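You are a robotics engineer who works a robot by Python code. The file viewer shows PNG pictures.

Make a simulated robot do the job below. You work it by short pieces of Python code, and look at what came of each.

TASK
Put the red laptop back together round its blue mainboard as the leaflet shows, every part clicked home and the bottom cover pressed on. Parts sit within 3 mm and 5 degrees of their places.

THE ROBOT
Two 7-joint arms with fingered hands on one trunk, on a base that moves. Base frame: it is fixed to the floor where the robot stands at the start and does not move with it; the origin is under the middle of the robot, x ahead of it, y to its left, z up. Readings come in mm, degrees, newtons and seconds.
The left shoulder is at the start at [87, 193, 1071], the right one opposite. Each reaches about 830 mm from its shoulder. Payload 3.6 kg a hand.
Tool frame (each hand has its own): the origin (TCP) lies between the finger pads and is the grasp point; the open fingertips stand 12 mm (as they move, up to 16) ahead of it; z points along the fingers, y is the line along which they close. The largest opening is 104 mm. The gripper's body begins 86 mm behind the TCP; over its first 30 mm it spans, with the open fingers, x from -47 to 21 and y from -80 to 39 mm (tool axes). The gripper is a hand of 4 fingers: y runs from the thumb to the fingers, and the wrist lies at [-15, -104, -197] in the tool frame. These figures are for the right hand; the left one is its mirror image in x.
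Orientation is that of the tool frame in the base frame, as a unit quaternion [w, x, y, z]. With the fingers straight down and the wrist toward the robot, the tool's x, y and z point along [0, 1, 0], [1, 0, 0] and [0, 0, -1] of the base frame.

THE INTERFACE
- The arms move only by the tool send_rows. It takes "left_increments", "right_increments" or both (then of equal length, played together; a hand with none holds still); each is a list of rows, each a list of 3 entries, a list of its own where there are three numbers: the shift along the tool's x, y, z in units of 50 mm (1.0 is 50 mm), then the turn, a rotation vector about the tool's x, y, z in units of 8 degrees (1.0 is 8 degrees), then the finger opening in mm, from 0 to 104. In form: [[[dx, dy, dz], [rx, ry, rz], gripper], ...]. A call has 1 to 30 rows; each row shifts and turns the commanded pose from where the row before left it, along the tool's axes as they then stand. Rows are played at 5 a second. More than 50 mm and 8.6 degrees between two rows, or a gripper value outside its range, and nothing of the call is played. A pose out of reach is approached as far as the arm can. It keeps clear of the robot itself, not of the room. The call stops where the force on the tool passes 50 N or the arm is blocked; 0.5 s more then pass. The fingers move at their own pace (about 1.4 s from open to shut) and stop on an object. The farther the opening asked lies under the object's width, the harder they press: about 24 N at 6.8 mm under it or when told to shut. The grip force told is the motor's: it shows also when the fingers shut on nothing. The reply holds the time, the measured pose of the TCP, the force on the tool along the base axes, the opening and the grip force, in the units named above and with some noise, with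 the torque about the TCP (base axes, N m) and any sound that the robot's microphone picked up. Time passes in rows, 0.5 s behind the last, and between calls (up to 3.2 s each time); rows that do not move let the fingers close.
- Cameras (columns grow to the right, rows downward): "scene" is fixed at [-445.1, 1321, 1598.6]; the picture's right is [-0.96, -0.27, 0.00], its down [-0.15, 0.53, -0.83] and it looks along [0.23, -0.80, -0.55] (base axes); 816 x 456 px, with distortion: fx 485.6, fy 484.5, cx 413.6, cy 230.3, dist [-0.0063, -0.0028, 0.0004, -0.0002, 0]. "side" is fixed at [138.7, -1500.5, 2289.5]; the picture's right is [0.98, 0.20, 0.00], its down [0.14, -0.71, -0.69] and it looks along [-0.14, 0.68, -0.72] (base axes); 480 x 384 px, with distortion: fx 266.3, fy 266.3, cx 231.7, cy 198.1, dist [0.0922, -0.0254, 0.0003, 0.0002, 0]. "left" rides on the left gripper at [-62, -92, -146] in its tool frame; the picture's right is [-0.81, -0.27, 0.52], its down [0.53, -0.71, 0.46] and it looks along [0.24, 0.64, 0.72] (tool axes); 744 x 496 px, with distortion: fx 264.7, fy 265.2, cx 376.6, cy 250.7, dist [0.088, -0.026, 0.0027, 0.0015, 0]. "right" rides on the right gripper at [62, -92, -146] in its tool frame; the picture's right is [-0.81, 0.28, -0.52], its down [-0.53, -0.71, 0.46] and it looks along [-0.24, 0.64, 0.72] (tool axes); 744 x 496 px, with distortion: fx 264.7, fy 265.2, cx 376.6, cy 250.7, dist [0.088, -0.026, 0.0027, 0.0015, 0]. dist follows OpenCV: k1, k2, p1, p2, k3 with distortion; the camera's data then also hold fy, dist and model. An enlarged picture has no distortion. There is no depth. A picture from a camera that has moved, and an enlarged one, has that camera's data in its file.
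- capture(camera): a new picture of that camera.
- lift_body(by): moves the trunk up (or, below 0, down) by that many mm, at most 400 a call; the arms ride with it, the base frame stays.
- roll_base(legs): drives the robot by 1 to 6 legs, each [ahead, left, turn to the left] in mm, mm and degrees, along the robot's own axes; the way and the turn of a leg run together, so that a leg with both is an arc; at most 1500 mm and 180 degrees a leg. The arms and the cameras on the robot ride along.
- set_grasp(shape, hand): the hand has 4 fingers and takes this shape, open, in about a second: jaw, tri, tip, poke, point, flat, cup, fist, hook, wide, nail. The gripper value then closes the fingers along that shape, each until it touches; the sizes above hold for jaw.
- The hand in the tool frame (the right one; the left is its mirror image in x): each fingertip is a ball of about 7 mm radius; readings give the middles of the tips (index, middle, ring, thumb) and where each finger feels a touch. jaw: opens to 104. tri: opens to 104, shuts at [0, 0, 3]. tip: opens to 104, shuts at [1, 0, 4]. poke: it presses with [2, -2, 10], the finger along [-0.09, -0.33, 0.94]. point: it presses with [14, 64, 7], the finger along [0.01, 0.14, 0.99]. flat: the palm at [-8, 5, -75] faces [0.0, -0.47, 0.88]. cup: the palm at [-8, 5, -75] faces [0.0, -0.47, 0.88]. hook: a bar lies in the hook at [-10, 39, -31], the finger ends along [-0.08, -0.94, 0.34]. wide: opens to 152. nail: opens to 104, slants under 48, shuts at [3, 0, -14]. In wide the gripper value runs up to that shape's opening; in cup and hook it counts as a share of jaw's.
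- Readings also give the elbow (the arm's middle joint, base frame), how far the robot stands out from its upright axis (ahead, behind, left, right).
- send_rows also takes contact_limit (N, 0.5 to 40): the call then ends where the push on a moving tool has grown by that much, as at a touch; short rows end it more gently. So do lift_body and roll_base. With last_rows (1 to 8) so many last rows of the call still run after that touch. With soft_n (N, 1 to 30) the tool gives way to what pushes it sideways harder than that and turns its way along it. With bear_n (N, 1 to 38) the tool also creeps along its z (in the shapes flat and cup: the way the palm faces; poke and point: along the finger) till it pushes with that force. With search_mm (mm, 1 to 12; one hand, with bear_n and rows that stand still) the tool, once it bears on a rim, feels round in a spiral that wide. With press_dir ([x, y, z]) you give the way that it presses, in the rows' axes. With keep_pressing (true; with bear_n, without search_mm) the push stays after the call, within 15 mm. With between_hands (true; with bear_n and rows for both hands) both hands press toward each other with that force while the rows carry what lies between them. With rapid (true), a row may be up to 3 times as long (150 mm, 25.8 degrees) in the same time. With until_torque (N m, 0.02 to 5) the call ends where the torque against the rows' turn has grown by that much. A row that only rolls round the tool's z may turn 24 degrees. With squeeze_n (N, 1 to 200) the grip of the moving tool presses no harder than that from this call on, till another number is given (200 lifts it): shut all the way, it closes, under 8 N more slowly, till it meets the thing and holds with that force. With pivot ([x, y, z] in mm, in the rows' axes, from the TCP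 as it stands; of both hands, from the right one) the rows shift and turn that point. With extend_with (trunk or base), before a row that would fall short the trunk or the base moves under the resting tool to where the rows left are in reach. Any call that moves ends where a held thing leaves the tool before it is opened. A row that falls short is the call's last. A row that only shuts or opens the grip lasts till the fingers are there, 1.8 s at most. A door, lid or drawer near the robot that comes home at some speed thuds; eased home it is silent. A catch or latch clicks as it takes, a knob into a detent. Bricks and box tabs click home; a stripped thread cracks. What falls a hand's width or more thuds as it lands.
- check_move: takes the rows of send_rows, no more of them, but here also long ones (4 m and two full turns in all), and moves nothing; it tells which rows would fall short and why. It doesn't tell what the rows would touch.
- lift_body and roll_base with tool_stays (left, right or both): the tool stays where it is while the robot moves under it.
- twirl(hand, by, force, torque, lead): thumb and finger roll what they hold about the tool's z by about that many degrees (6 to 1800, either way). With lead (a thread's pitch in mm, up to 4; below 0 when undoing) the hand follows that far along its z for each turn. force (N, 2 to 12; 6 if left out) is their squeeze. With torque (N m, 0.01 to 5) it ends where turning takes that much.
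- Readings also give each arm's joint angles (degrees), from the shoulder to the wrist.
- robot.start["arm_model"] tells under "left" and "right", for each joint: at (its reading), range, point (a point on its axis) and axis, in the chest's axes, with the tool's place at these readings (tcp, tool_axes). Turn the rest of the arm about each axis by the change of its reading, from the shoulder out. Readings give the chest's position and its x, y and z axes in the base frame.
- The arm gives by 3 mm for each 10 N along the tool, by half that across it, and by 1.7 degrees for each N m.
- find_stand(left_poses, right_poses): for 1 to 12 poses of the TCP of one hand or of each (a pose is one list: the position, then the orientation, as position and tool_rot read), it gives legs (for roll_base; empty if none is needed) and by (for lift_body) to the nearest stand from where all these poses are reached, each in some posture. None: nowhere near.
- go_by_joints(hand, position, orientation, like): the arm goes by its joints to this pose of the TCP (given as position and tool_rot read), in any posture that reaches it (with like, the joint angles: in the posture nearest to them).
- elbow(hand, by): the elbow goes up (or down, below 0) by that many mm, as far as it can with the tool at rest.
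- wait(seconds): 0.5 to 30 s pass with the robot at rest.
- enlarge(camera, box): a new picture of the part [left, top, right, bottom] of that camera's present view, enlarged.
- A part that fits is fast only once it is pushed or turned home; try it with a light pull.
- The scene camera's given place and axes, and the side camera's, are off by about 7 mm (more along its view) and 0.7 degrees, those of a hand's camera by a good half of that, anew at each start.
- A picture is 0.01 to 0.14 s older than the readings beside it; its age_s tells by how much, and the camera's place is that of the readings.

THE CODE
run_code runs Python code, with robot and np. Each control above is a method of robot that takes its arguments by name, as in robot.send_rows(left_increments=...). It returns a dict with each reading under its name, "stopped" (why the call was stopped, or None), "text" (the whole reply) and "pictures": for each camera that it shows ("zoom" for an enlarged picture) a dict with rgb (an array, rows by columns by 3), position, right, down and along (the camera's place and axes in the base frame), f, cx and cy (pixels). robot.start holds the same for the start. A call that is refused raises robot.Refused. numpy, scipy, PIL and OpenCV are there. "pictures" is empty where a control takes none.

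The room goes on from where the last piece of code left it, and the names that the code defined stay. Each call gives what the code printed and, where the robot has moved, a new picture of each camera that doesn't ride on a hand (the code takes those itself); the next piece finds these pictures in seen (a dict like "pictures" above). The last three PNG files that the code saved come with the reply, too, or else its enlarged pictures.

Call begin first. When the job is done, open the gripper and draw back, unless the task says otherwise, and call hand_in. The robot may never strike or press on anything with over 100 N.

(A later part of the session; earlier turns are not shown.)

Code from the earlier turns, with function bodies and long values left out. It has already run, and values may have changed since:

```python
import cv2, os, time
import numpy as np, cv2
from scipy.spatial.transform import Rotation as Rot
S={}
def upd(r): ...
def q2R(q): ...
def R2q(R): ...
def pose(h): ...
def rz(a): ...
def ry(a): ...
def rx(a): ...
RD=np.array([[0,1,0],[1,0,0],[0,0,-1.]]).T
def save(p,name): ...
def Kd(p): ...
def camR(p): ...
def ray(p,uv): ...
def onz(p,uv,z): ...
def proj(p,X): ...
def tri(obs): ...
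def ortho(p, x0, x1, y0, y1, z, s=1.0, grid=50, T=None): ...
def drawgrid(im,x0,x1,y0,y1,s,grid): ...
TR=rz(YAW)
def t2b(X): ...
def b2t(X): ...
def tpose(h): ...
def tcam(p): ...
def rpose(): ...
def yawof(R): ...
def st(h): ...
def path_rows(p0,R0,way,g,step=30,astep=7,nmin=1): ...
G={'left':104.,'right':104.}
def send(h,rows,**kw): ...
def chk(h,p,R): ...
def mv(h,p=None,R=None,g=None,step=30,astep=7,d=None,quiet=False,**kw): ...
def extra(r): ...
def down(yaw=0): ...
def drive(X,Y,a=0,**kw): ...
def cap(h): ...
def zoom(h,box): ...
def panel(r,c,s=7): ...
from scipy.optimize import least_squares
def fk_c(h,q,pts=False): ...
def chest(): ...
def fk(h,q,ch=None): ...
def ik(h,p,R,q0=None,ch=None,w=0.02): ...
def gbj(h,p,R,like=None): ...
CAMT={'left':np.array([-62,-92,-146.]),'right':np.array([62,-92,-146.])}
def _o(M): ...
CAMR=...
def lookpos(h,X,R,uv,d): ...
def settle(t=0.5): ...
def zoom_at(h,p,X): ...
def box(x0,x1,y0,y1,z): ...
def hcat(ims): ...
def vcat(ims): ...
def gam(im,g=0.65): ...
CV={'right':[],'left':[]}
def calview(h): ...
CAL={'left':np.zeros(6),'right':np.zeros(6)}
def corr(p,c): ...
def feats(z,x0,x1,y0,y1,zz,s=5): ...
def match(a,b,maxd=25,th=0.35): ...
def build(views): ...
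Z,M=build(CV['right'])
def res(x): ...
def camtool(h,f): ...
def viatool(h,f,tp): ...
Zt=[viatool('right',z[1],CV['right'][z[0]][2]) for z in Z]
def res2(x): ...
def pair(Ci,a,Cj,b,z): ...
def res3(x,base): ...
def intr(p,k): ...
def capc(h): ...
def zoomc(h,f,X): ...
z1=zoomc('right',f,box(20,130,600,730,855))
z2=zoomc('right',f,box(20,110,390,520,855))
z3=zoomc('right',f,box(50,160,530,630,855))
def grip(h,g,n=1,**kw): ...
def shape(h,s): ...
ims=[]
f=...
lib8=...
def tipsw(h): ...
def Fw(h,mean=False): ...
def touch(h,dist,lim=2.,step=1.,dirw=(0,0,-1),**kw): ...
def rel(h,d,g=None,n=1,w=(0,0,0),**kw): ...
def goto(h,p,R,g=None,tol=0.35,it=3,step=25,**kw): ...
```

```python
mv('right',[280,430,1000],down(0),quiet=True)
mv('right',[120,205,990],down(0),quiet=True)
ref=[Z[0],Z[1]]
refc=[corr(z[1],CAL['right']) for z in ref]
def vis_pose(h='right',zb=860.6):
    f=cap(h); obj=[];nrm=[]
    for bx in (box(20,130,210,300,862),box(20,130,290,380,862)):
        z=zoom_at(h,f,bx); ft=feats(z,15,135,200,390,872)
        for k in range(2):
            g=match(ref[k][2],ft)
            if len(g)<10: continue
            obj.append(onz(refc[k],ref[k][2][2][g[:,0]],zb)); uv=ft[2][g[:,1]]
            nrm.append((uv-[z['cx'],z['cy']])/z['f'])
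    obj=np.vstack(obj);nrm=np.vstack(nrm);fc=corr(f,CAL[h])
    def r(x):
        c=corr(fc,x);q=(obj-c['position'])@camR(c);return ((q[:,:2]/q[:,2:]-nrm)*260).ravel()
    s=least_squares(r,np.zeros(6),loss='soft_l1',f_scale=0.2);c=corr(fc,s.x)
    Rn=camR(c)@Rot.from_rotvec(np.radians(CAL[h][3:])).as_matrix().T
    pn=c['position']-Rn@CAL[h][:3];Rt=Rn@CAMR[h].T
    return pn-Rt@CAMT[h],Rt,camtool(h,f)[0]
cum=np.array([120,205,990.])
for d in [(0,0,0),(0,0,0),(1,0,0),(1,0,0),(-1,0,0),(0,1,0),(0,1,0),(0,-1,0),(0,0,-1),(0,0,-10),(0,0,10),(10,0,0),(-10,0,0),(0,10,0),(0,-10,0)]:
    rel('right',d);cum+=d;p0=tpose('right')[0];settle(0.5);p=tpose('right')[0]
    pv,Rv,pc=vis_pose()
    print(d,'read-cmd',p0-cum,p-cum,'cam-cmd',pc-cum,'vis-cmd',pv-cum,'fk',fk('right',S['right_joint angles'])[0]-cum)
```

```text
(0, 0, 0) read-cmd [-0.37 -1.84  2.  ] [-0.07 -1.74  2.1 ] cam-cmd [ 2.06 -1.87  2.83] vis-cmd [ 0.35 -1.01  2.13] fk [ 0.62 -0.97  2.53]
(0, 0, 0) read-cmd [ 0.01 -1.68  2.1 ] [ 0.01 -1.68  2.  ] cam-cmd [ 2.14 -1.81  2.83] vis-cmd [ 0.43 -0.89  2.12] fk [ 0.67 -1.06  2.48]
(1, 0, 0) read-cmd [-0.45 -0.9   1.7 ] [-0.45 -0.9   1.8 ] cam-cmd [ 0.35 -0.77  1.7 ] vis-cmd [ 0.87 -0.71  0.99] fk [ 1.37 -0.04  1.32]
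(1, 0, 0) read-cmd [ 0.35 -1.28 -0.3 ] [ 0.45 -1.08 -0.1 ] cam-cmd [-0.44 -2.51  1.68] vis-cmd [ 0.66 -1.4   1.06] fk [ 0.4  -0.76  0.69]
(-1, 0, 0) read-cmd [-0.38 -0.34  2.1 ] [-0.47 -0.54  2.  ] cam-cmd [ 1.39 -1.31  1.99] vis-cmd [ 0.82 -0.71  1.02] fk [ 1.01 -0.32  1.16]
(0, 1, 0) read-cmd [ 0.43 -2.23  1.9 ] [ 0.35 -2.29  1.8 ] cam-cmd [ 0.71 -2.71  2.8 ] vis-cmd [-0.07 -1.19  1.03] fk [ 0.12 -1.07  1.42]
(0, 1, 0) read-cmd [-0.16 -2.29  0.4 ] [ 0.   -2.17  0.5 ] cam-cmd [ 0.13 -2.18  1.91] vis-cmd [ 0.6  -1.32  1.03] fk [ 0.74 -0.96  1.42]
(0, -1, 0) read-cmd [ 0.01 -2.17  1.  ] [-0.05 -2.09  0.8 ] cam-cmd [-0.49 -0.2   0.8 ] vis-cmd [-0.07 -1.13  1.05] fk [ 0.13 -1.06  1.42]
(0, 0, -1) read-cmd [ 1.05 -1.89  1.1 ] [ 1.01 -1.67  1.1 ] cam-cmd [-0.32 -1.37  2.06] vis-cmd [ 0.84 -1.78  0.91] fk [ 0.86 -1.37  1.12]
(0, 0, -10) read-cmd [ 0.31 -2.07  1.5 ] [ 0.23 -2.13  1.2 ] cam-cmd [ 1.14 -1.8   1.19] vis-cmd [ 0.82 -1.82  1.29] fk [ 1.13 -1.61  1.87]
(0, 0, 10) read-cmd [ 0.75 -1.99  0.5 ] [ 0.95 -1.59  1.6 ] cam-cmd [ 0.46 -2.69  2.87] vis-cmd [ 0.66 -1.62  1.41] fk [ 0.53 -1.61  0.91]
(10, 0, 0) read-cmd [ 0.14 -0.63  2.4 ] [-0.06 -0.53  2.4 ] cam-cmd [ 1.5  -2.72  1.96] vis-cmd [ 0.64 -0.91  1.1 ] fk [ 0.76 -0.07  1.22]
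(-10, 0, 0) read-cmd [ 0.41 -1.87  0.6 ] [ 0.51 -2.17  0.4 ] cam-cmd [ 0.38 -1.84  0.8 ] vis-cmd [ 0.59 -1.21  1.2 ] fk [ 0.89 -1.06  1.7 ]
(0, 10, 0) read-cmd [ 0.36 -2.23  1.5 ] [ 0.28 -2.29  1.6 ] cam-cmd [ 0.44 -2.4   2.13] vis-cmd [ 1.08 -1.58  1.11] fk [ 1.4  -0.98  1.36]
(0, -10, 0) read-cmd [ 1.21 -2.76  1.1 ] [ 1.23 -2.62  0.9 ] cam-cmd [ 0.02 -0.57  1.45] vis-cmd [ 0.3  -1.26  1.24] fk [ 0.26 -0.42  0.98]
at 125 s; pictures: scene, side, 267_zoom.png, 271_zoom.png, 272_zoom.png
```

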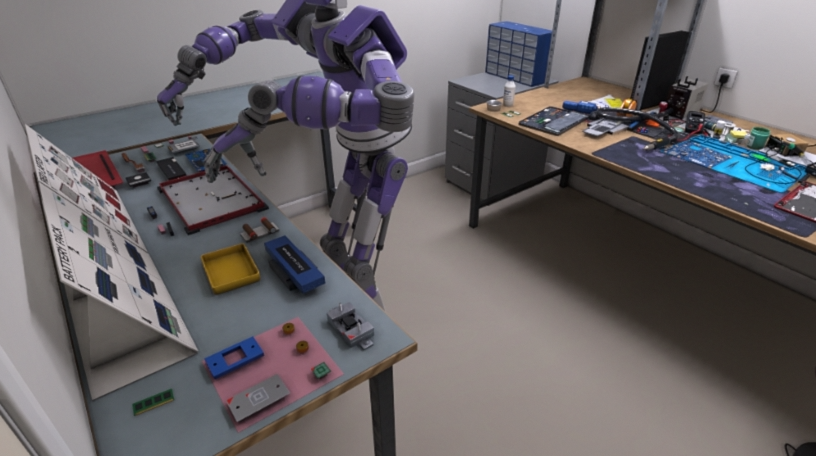

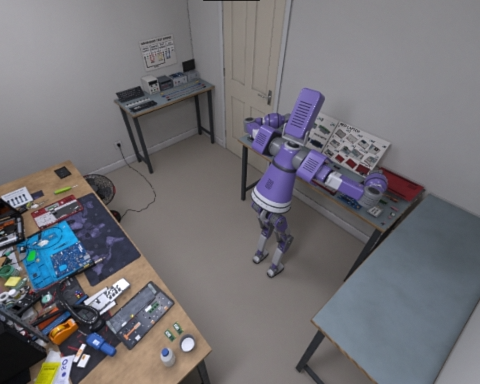

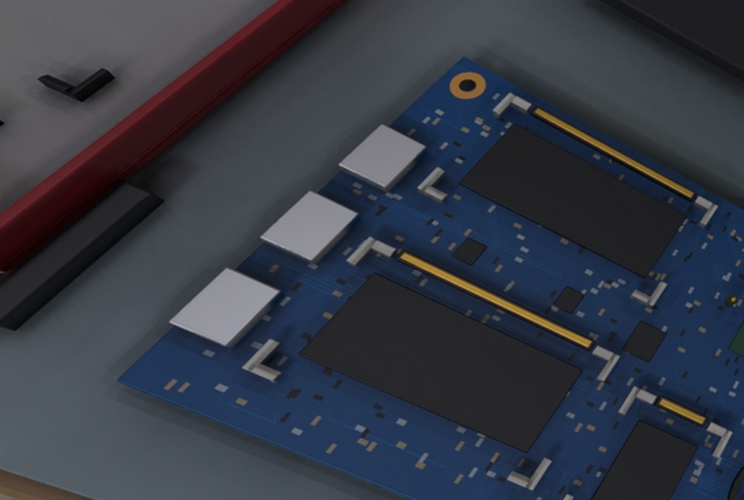

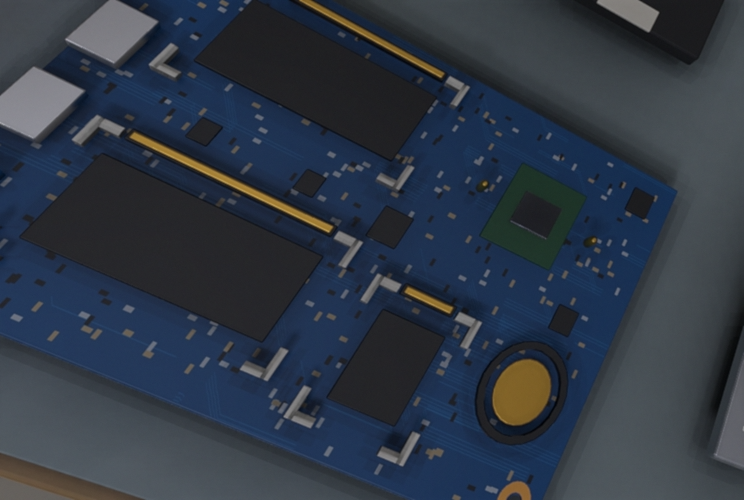

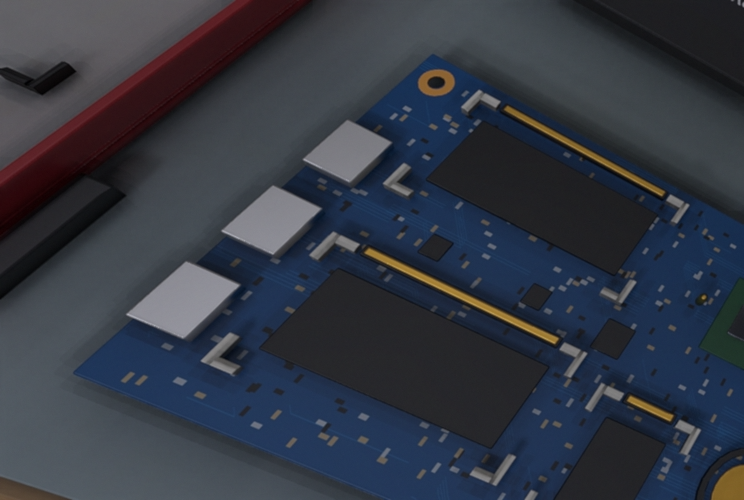

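```python
lib9=r'''
LOG=[]
def upd(r):
    for k in [k for k in S if 'mean force' in k or 'touch' in k]: del S[k]
    for k,v in r.items():
        if k!='pictures': S[k]=v
    if 'left_position' in r:
        e={}
        for h in('left','right'): e[h]=(tpose_raw(h),fk(h,S[h+'_joint angles'])[:2],list(S[h+'_joint angles']),np.array(S[h+'_ft_force']))
        LOG.append(e)
    return r
def tpose_raw(h):
    p,R=pose(h); return b2t(p),TR.T@R
OFF={'left':np.zeros(6),'right':np.zeros(6)}
def fkpose(h):
    p,R,_=fk(h,S[h+'_joint angles']);R=_o(R)
    return p+R@OFF[h][:3],R@Rot.from_rotvec(np.radians(OFF[h][3:])).as_matrix()
def tpose(h):
    p,R=tpose_raw(h);p2,R2=fkpose(h)
    if np.linalg.norm(p-p2)>4: return p,R
    return 0.25*p+0.75*p2, R@Rot.from_rotvec(0.5*Rot.from_matrix(R.T@R2).as_rotvec()).as_matrix()
def offs(h):
    D=[];last=None
    for e in LOG:
        (p,R),(p2,R2),q,F=e[h]
        if np.linalg.norm(F)>2 or (last is not None and np.abs(np.array(q)-last).max()<0.25): continue
        last=np.array(q);R2=_o(R2)
        D.append(np.r_[R2.T@(p-p2),np.degrees(Rot.from_matrix(R2.T@R).as_rotvec()),p-p2])
    return np.array(D)
'''
open('lib9.py','w').write(lib9); exec(lib9)
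def calview(h):
    settle(0.5)
    f=cap(h)
    zs=[zoom_at(h,f,box(20,130,210,300,862)),zoom_at(h,f,box(20,130,290,380,862))]
    CV[h].append((f,zs,tpose_raw(h),fkpose(h)))
CV['right']=[]
MB=np.array([75,295,862.])
for yaw,tx,ty,uv,d in [(0,0,0,(200,340),270),(30,0,0,(200,340),270),(60,0,0,(220,330),280),(90,0,0,(200,350),270),(70,10,20,(200,300),270),(20,-20,0,(160,300),330),(20,20,0,(260,330),260),(0,0,20,(230,250),300),(-30,0,0,(200,340),270),(-55,0,0,(200,340),280),(0,0,-20,(200,400),260),(0,0,0,(150,300),380),(10,0,0,(240,350),225)]:
    R=rz(yaw)@rx(tx)@ry(ty)@RD
    p=lookpos('right',MB,R,uv,d); q=ik('right',p,R)
    if q[1]>1 or q[2]<5 or p[2]<925: print('skip',yaw,tx,ty,p,q); continue
    mv('right',p,R,quiet=True); calview('right')
D=offs('right');print(len(D),D.mean(0),D.std(0))
save(CV['right'][-1][0],'a.png')
```

```text
17 [ 0.06 -0.22  0.24 -0.01  0.01 -0.06 -0.38  0.1  -0.25] [0.65 0.53 0.92 0.08 0.06 0.07 0.49 0.59 0.93]
at 151 s; pictures: scene, side, a.png
```

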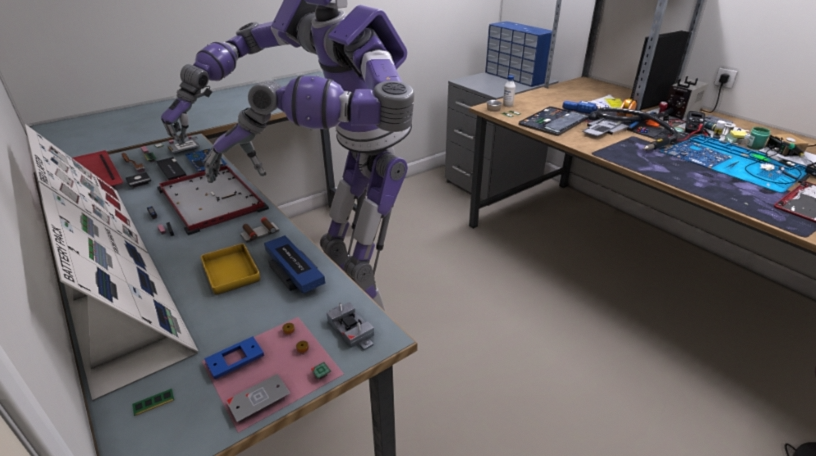

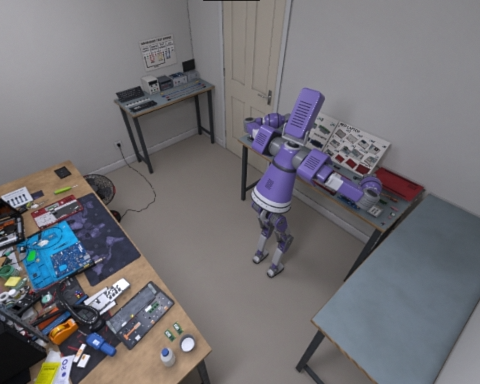

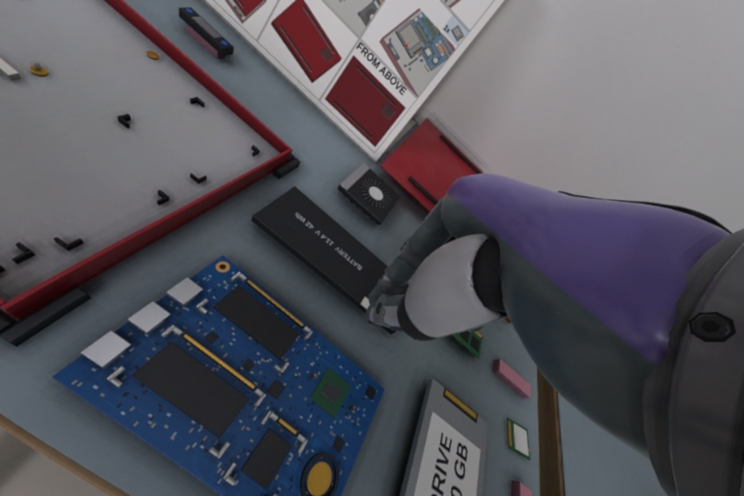

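```python
def fuse(h,f,tp,fp,w=(0.15,0.15,0.7)):
    pc,Rc=camtool(h,f)
    p=w[0]*pc+w[1]*tp[0]+w[2]*fp[0]
    R=Rc@Rot.from_rotvec(0.15*Rot.from_matrix(Rc.T@tp[1]).as_rotvec()+0.35*Rot.from_matrix(Rc.T@fp[1]).as_rotvec()).as_matrix()
    return p,R
def calib(h):
    global Z,M
    V=CV[h];Z,M=build(V);nv=len(V);print(len(M))
    for w in ((0,0,1),(0.15,0.15,0.7)):
        base=[viatool(h,z[1],fuse(h,V[z[0]][0],V[z[0]][2],V[z[0]][3],w)) for z in Z]
        def r3(x):
            C=[corr(base[k],x[1+6*Z[k][0]:7+6*Z[k][0]]) for k in range(len(Z))]
            r=[pair(C[i],a[:12],C[j],b[:12],x[0]) for i,j,a,b in M]
            D=x[1:].reshape(-1,6); r.append(((D-D.mean(0))*[0.3,0.3,0.3,2,2,2]).ravel());r.append(D.mean(0)*[0.02,0.02,0.02,.2,.2,.2])
            return np.concatenate(r)
        s3=least_squares(r3,np.r_[861,np.tile(CAL[h],nv)],max_nfev=12)
        D=s3.x[1:].reshape(-1,6)
        cov=np.linalg.inv(s3.jac.T@s3.jac)*0.09**2
        print(w,np.std(s3.fun),s3.x[0],np.sqrt(cov[0,0]),D.mean(0),D.std(0))
    return D.mean(0),s3.x[0],[corr(base[k],D[Z[k][0]]) for k in range(len(Z))]
t=time.time();cR,zb,ZC=calib('right');print(time.time()-t)
```

```text
310
(0, 0, 1) 0.08892426595927178 861.670517680302 0.48558306777973087 [-2.73 -0.7   7.96  0.13  0.08 -0.12] [0.6  0.34 0.24 0.03 0.03 0.02]
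(0.15, 0.15, 0.7) 0.08871876683075784 861.8363132756959 0.4854944317431945 [-2.9  -0.59  8.14  0.13  0.08 -0.12] [0.45 0.25 0.24 0.03 0.03 0.02]
89.8758111000061
at 151 s; pictures: none, as the robot has not moved
```

```python
CAL['right']=cR
lib10=r'''
def fuse(h,f,tp,fp,w=(0.15,0.15,0.7)):
    pc,Rc=camtool(h,f)
    p=w[0]*pc+w[1]*tp[0]+w[2]*fp[0]
    R=Rc@Rot.from_rotvec(0.15*Rot.from_matrix(Rc.T@tp[1]).as_rotvec()+0.35*Rot.from_matrix(Rc.T@fp[1]).as_rotvec()).as_matrix()
    return p,R
def camtool(h,f):
    R=camR(f)@CAMR[h].T; return f['position']-R@CAMT[h],R
def viatool(h,f,tp):
    q=dict(f);p,R=tp;q['position']=p+R@CAMT[h];q['right'],q['down'],q['along']=(R@CAMR[h]).T;return q
def fixp(h,f):
    tp=fuse(h,f,tpose_raw(h),fkpose(h))
    q=corr(viatool(h,f,tp),CAL[h]);q['tp']=tp;q['hand']=h;q['tips']=np.array(S[h+'_fingertips']);return q
def capc(h,wait=True):
    if wait: settle(0.5)
    return fixp(h,cap(h))
def zc(f,X):
    h=f['hand'];z=zoom_at(h,f,X)
    for k in('position','right','down','along','tp','hand','tips'): z[k]=f[k]
    return z
def zb_(f,b):
    h=f['hand'];z=zoom(h,b)
    for k in('position','right','down','along','tp','hand','tips'): z[k]=f[k]
    return z
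'''
open('lib10.py','w').write(lib10); exec(lib10)
mv('right',[100,200,1080],down(0),quiet=True)
mv('left',[100,800,1080],down(0),quiet=True)
drive(-320,490)
mv('right',[60,60,1120],down(0),quiet=True)
planL=[]
for yaw,tx,ty,uv,d in [(0,0,0,(544,340),270),(-30,0,0,(544,340),270),(-60,0,0,(524,330),280),(-90,0,0,(544,350),270),(-70,-10,20,(544,300),270),(-20,20,0,(584,300),330),(-20,-20,0,(484,330),260),(0,0,20,(514,250),300),(30,0,0,(544,340),270),(-30,0,-20,(544,400),260),(-30,0,0,(594,300),380),(-10,0,0,(504,350),225)]:
    R=rz(yaw)@rx(tx)@ry(ty)@RD
    p=lookpos('left',MB,R,uv,d); q=ik('left',p,R); print(yaw,tx,ty,p,q)
    if not(q[1]>1 or q[2]<5 or p[2]<925): planL.append((p,R))
```

```text
base [-322.1   493.63   -0.35] None 
0 0 0 [116.43 376.68 980.49] (array([  75.88,    4.02,  -78.71,  100.29,   24.24, -100.4 ,   82.43]), 0.013512160960062074, 14.604944656417018)
-30 0 0 [151.72 345.02 980.49] (array([ 78.51,   6.18, -76.63,  91.79,  34.75, -76.08,  51.31]), 0.011563550998863024, 29.180607639117706)
-60 0 0 [151.71 309.04 987.92] (array([ 79.93,   3.  , -73.08,  80.86,  54.18, -63.61,  13.01]), 0.02337299451664738, 26.004520864917026)
-90 0 0 [152.15 247.27 981.92] (array([ 79.81, -15.42, -61.12,  48.49,  69.89, -67.22, -38.33]), 0.0680350894212716, 7.582679960652289)
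-70 -10 20 [201.76 285.27 941.23] (array([ 91.75, -23.  , -89.12,  19.74,  96.35, -62.7 , -29.21]), 27.854640846275462, 5.307533967879863e-09)
-20 20 0 [ 114.41  357.33 1065.03] (array([  91.89,   -4.65,  -81.59,   96.06,   35.26, -106.65,   61.6 ]), 0.015336233098860313, 8.353069722055722)
-20 -20 0 [118.17 361.41 943.11] (array([ 64.8 ,  16.39, -71.14, 101.76,  30.89, -65.87,  64.4 ]), 0.00727031751839492, 39.38778421931102)
0 0 20 [ 75.78 404.39 987.41] (array([  77.54,    7.48,  -72.47,  100.15,   46.62, -104.39,   80.  ]), 0.012270572160363766, 10.612064777965102)
30 0 0 [ 70.04 386.45 980.49] (array([  87.54,   -3.39,  -92.51,   98.53,   42.83, -115.  ,  125.36]), 0.02846346168132901, 1.4210854715202004e-14)
-30 0 -20 [133.1  326.06 995.52] (array([ 71.39,   9.9 , -80.66, 105.94,   8.25, -72.27,  63.59]), 0.011964618704617272, 32.9043431559671)
-30 0 0 [ 160.51  425.64 1074.68] (array([ 86.11,  18.8 , -68.31, 104.74,  47.71, -83.82,  47.08]), 0.009453944447277188, 31.175633732185602)
-10 0 0 [128.29 338.23 935.8 ] (array([ 72.9 ,   0.37, -81.07,  89.77,  21.65, -86.82,  73.59]), 0.013997326184511666, 23.36898077205649)
at 157 s; pictures: scene, side
```

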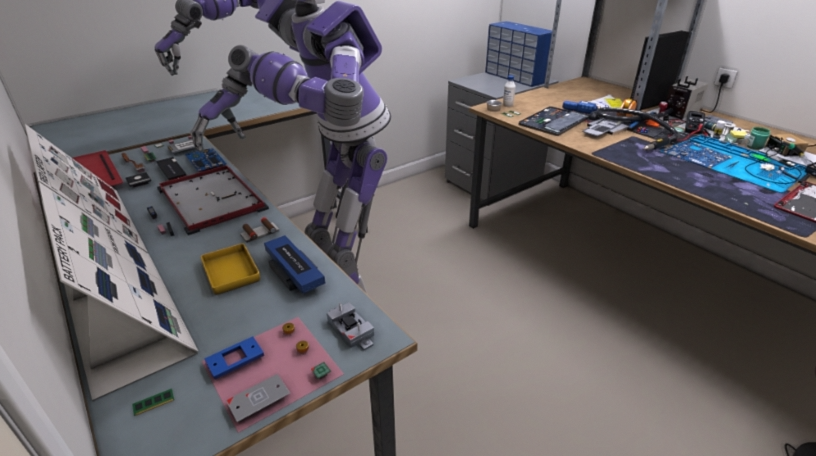

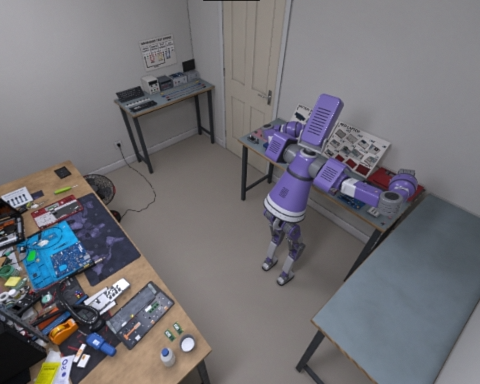

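```python
CV['left']=[]
mv('left',[120,500,1060],down(0),quiet=True)
for p,R in planL:
    r=mv('left',p,R,quiet=True)
    if r['stopped']: break
    calview('left')
mv('left',[120,620,1060],down(0),quiet=True)
ZR,MR,ZCR=Z,M,ZC
D=offs('left');print(len(D),D.mean(0),D.std(0))
cL,zbL,ZCL=calib('left');ZL=Z
save(CV['left'][0][0],'a.png')
```

```text
15 [ 0.17 -0.71  0.5   0.01 -0.04  0.   -0.49  0.63 -0.48] [0.91 0.95 0.73 0.08 0.08 0.09 0.67 1.09 0.75]
180
(0, 0, 1) 0.08427698174113303 860.857014269935 0.5708633663905601 [-0.48  1.07  4.29 -0.28  0.   -0.16] [0.49 0.33 0.41 0.03 0.03 0.04]
(0.15, 0.15, 0.7) 0.08404138220904371 861.082608100699 0.5708099250587364 [-0.96  0.91  4.33 -0.27  0.01 -0.15] [0.39 0.28 0.32 0.03 0.02 0.04]
at 183 s; pictures: scene, side, a.png
```

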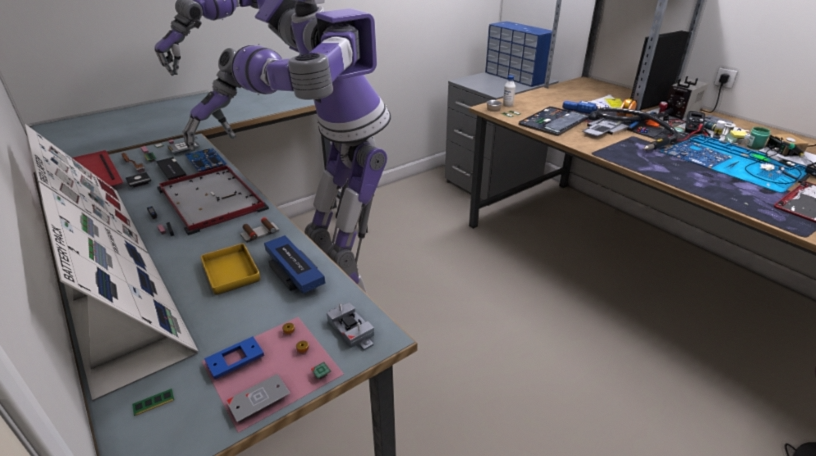

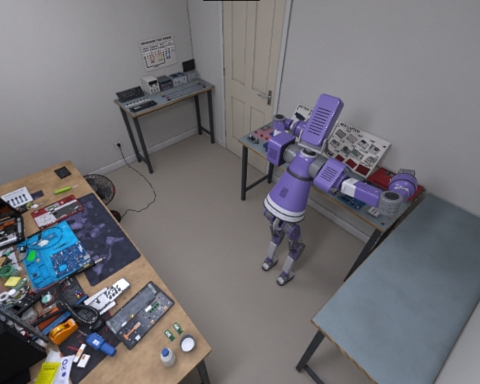

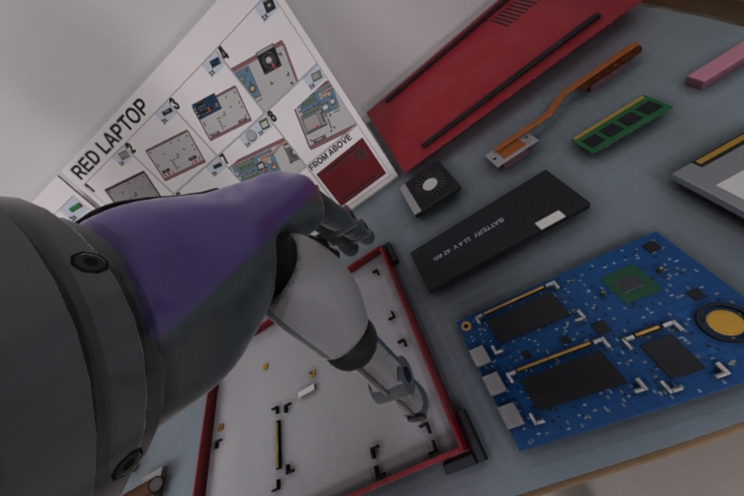

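```python
CAL['left']=cL
dd=[]
for i in (0,1,2,3):
    for j in (0,1,2,3):
        g=match(ZR[i][2],ZL[j][2])
        if len(g)>15:
            a=onz(ZCR[i],ZR[i][2][2][g[:,0]],zb);b=onz(ZCL[j],ZL[j][2][2][g[:,1]],zbL);dd.append((b-a).mean(0))
print(np.array(dd))
def mosaic(zs,x0,x1,y0,y1,z,s,grid=10,mode='mean'):
    I=np.array([ortho(p,x0,x1,y0,y1,z,s,0) for p in zs]).astype(float)
    m=np.array([cv2.erode((i.sum(-1)>0).astype(np.uint8),np.ones((7,7),np.uint8)) for i in I])[...,None]
    if mode=='mean': im=(I*m).sum(0)/np.maximum(m.sum(0),1)
    else:
        im=np.zeros_like(I[0])
        for i,k in zip(I[::-1],m[::-1]): im=np.where(k>0,i,im)
    im=gam(im.astype(np.uint8))
    return drawgrid(im,x0,x1,y0,y1,s,grid) if grid else im
save(mosaic(ZCR[0:4]+ZCR[6:8],15,135,200,390,zb,7,10),'a.png')
```

```text
[[-0.16 -0.19 -0.75]
 [-0.17 -0.15 -0.75]
 [-0.16 -0.19 -0.75]
 [-0.13 -0.13 -0.75]
 [-0.14 -0.2  -0.75]
 [-0.15 -0.17 -0.75]
 [-0.16 -0.19 -0.75]
 [-0.12 -0.15 -0.75]
 [-0.16 -0.18 -0.75]
 [-0.17 -0.14 -0.75]
 [-0.17 -0.17 -0.75]
 [-0.16 -0.11 -0.75]
 [-0.14 -0.19 -0.75]
 [-0.14 -0.15 -0.75]
 [-0.15 -0.16 -0.75]
 [-0.14 -0.14 -0.75]]
at 183 s; pictures: a.png
```

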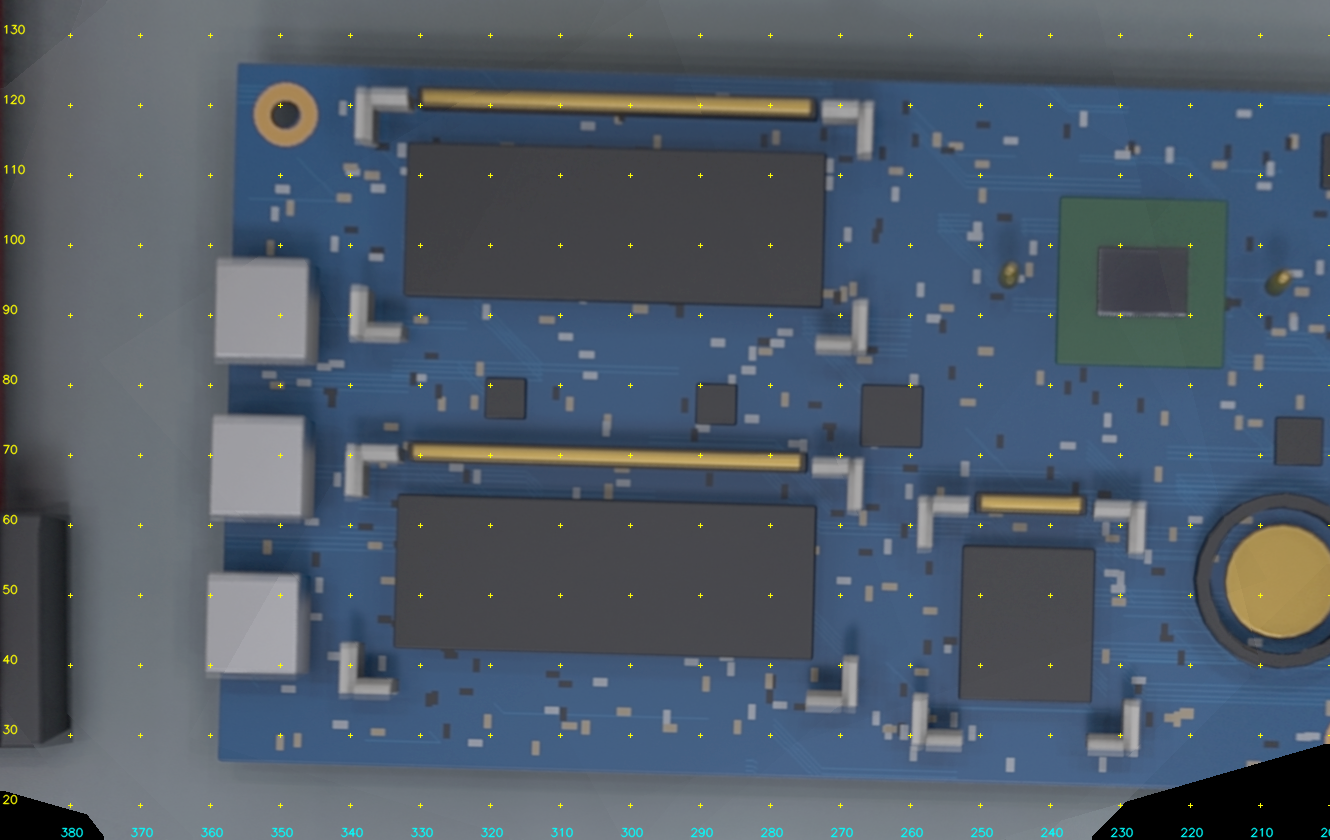

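```python
def tiles(f,x0,x1,y0,y1,z,nx,ny,m=5):
    out=[]
    xs=np.linspace(x0,x1,nx+1);ys=np.linspace(y0,y1,ny+1)
    for i in range(nx):
        for j in range(ny):
            B=box(xs[i]-m,xs[i+1]+m,ys[j]-m,ys[j+1]+m,z);uv=proj(f,np.array(B,float))
            c=uv.mean(0)
            if -20<c[0]<764 and -20<c[1]<516:
                try: out.append(zc(f,B))
                except robot.Refused as e: print(e)
    return out
CASE=[]
mv('left',[170,690,1010],down(0),quiet=True);f=capc('left');CASE.append((f,tiles(f,30,345,400,730,860,4,4)))
mv('left',[290,700,1030],down(-20),quiet=True);f=capc('left');CASE.append((f,tiles(f,30,345,400,730,860,4,4)))
mv('left',[140,800,1100],down(0),quiet=True)
mv('right',[100,300,1080],down(0),quiet=True)
mv('right',[160,410,1010],down(0),quiet=True);f=capc('right');CASE.append((f,tiles(f,30,345,380,730,860,4,4)))
mv('right',[280,400,1030],down(20),quiet=True);f=capc('right');CASE.append((f,tiles(f,30,345,380,730,860,4,4)))
save(vcat([hcat([gam(CASE[0][0]),gam(CASE[1][0])]),hcat([gam(CASE[2][0]),gam(CASE[3][0])])]),'a.png')
save(mosaic(CASE[0][1],25,345,380,735,859.4,4,20,'first'),'b.png')
save(mosaic(CASE[2][1],25,345,380,735,859.4,4,20,'first'),'c.png')
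```

```text
at 195 s; pictures: scene, side, a.png, b.png, c.png
```

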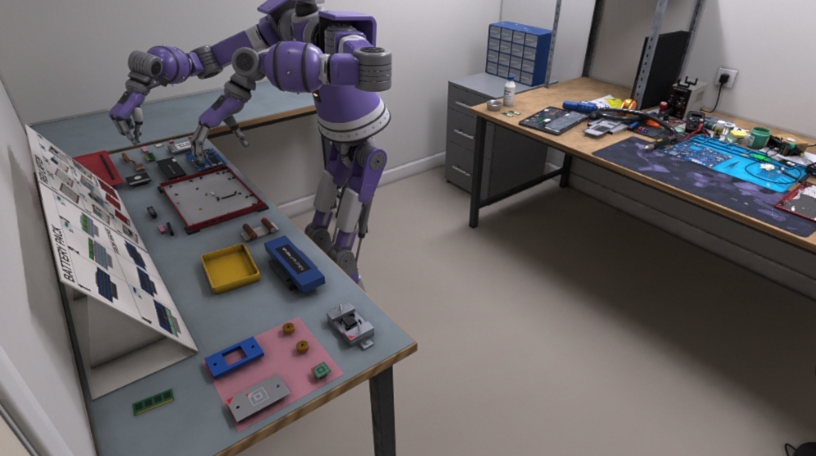

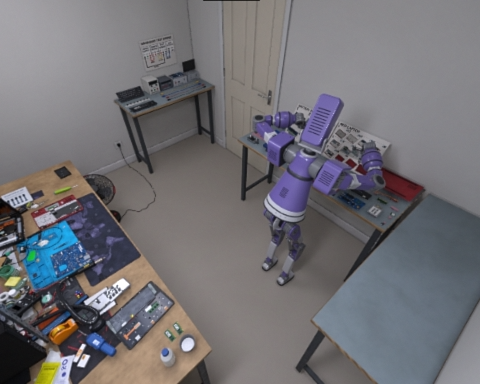

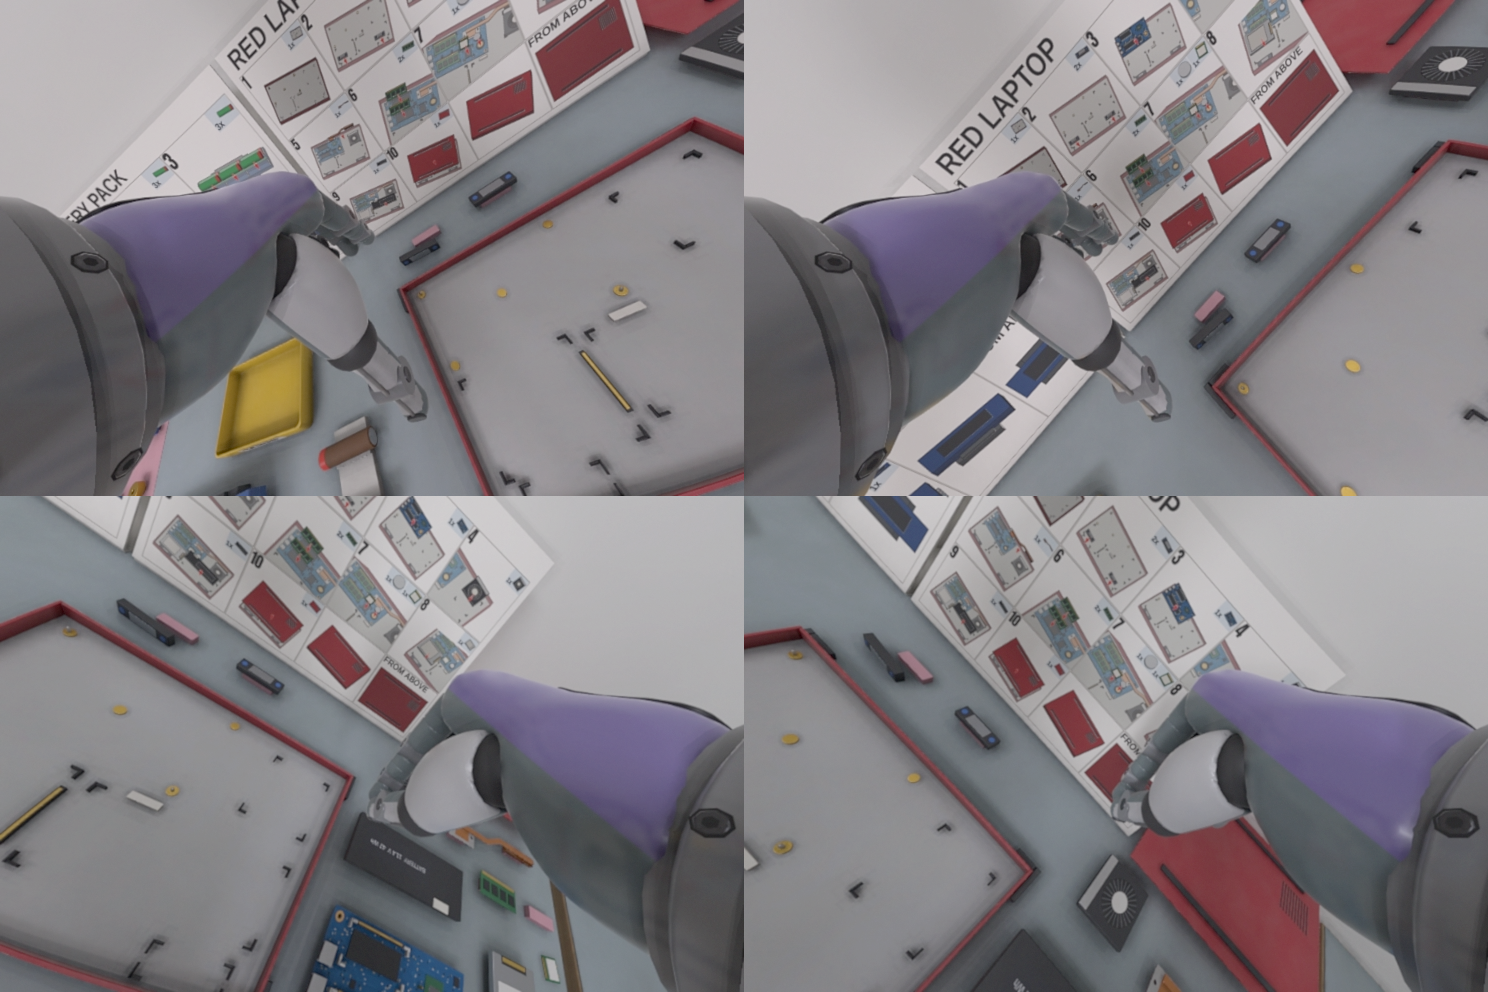

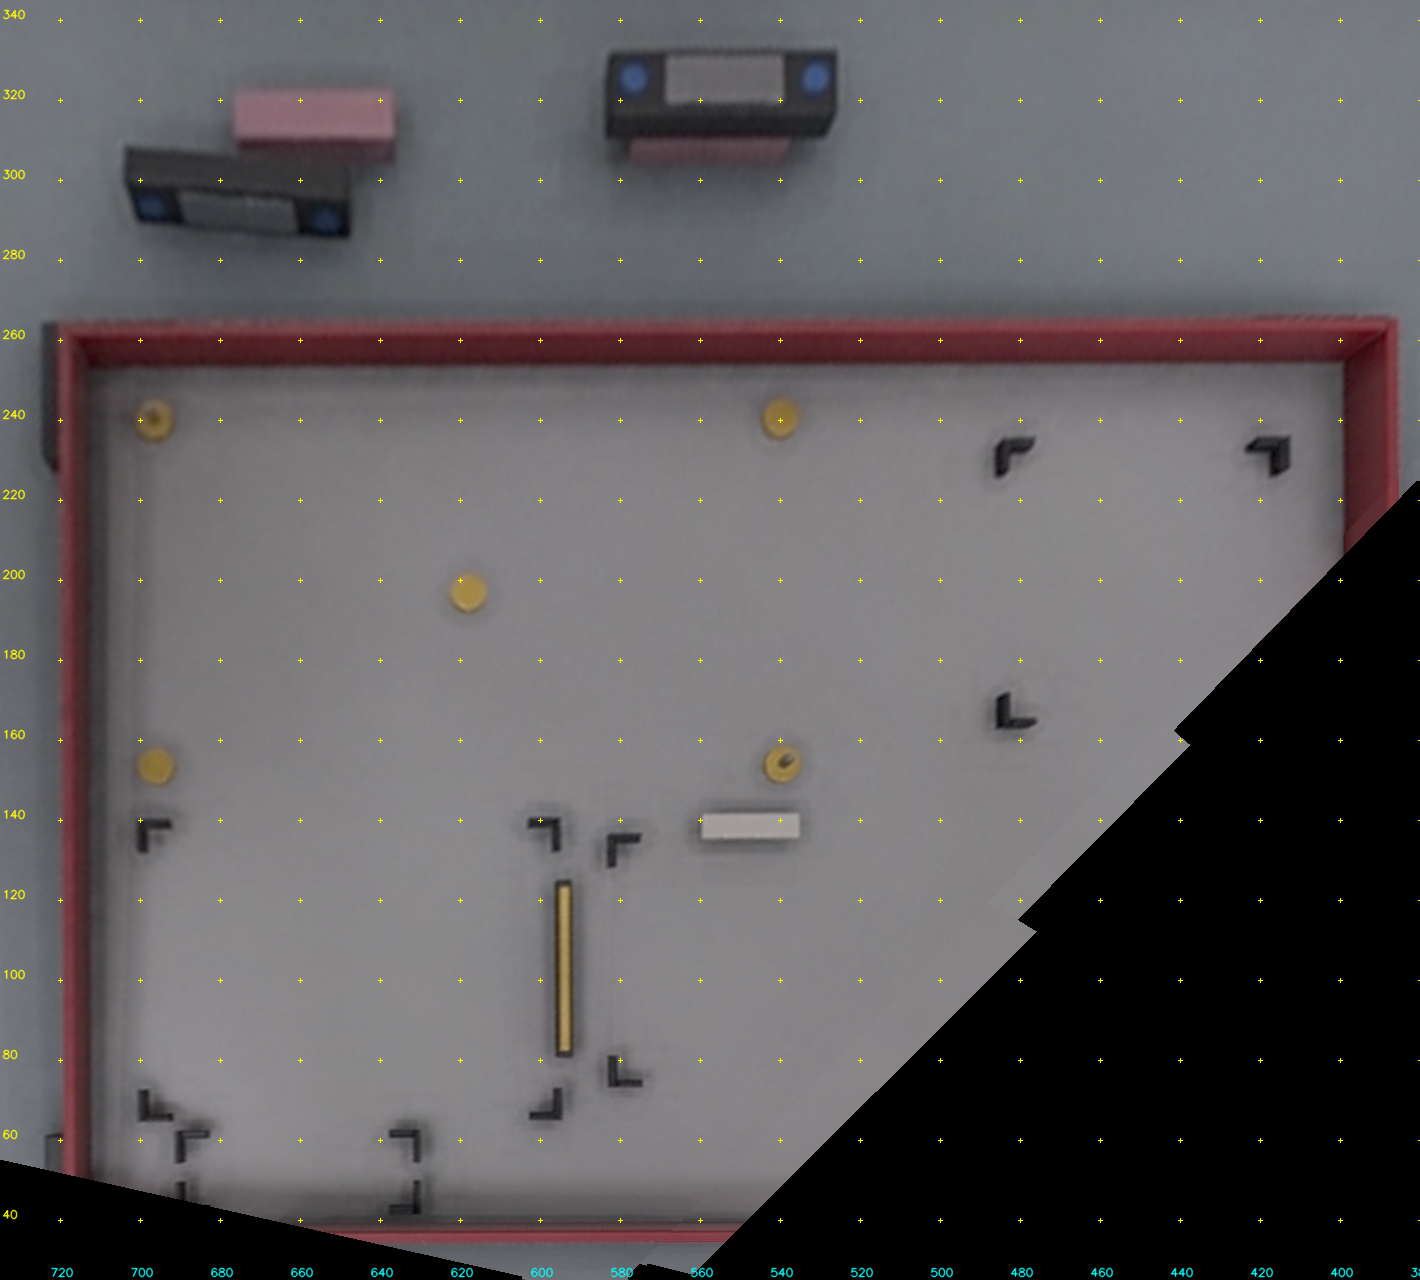

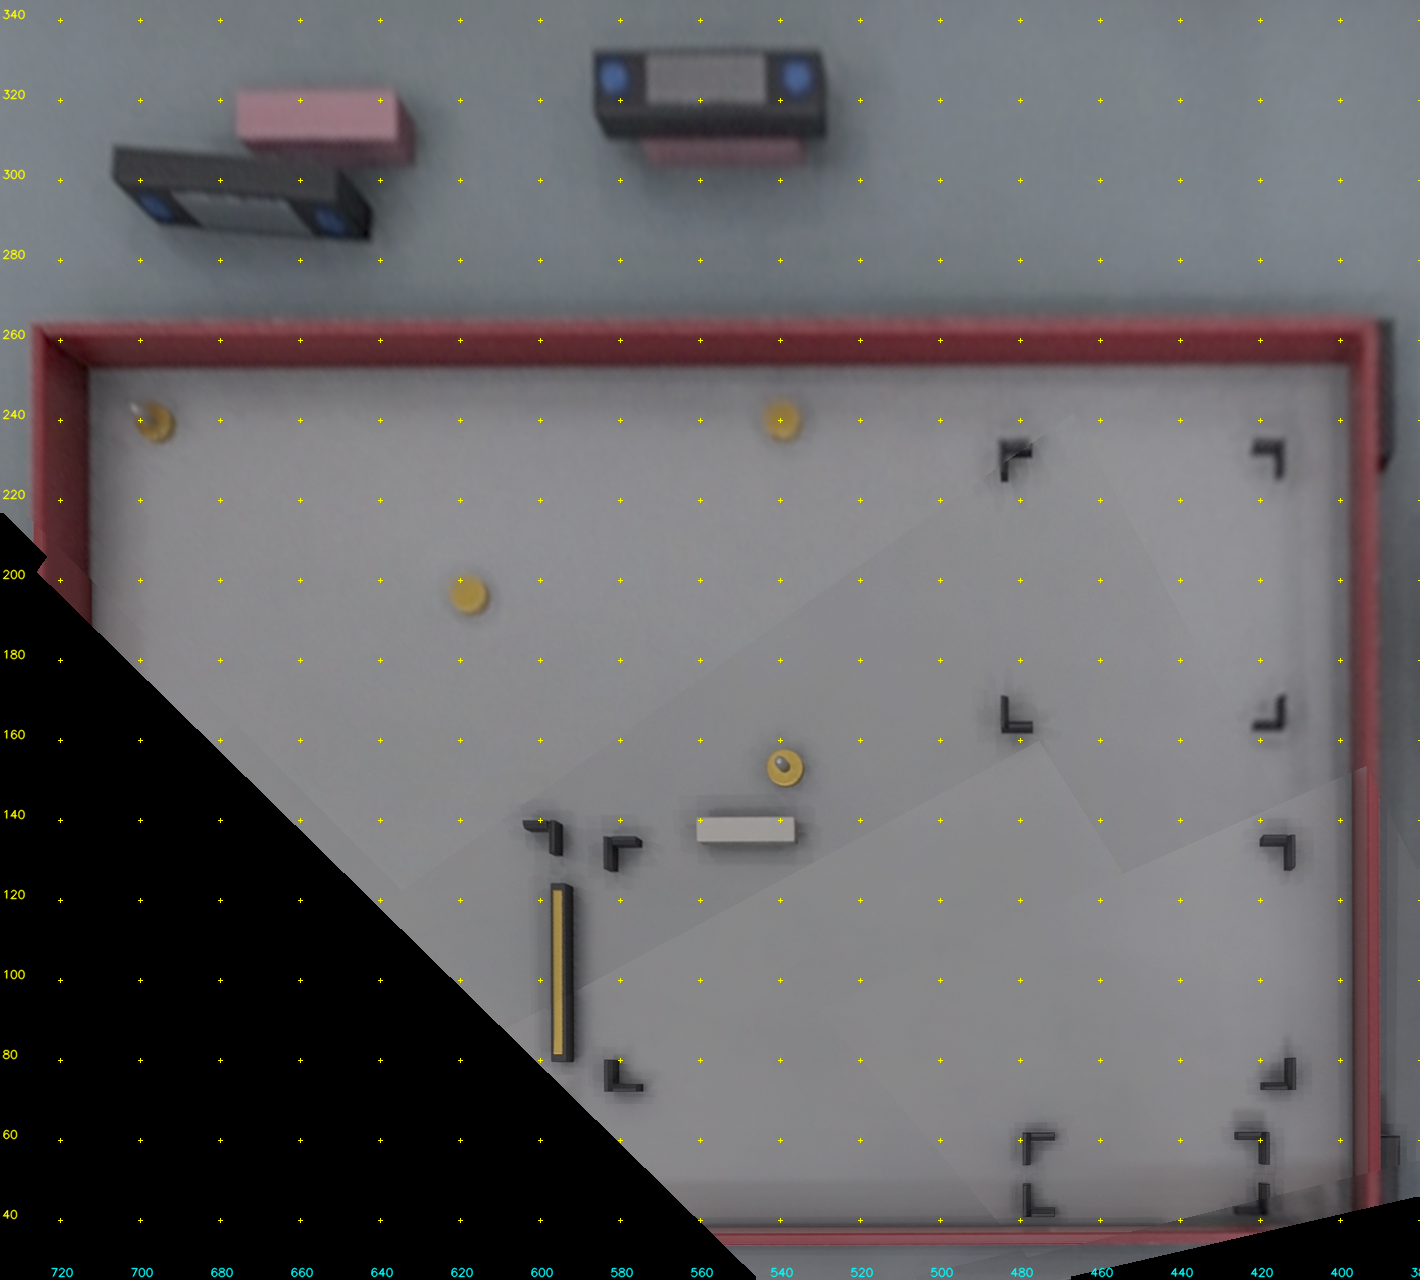

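```python
mv('right',[150,390,935],down(0),quiet=True);f=capc('right')
zA=[zc(f,box(35,68,445,485,860)),zc(f,box(35,68,410,450,860))]
save(vcat([mosaic(zA,32,85,405,490,858.8,14,5,'first'),mosaic(CASE[0][1],32,85,615,700,858.8,14,5,'first')]),'a.png')
save(hcat([gam(zA[0]),gam(zA[1])]),'b.png')
ims=[mosaic(CASE[k][1],280,335,520,710,870,7,10,'first') for k in (1,2,3)]
save(vcat(ims),'c.png')
for k in range(4): print(CASE[k][0]['position'])
```

```text
[  82.42  630.96 1153.24]
[ 184.56  673.75 1172.6 ]
[  72.63  472.89 1148.37]
[ 177.84  429.1  1169.64]
at 197 s; pictures: scene, side, a.png, b.png, c.png
```

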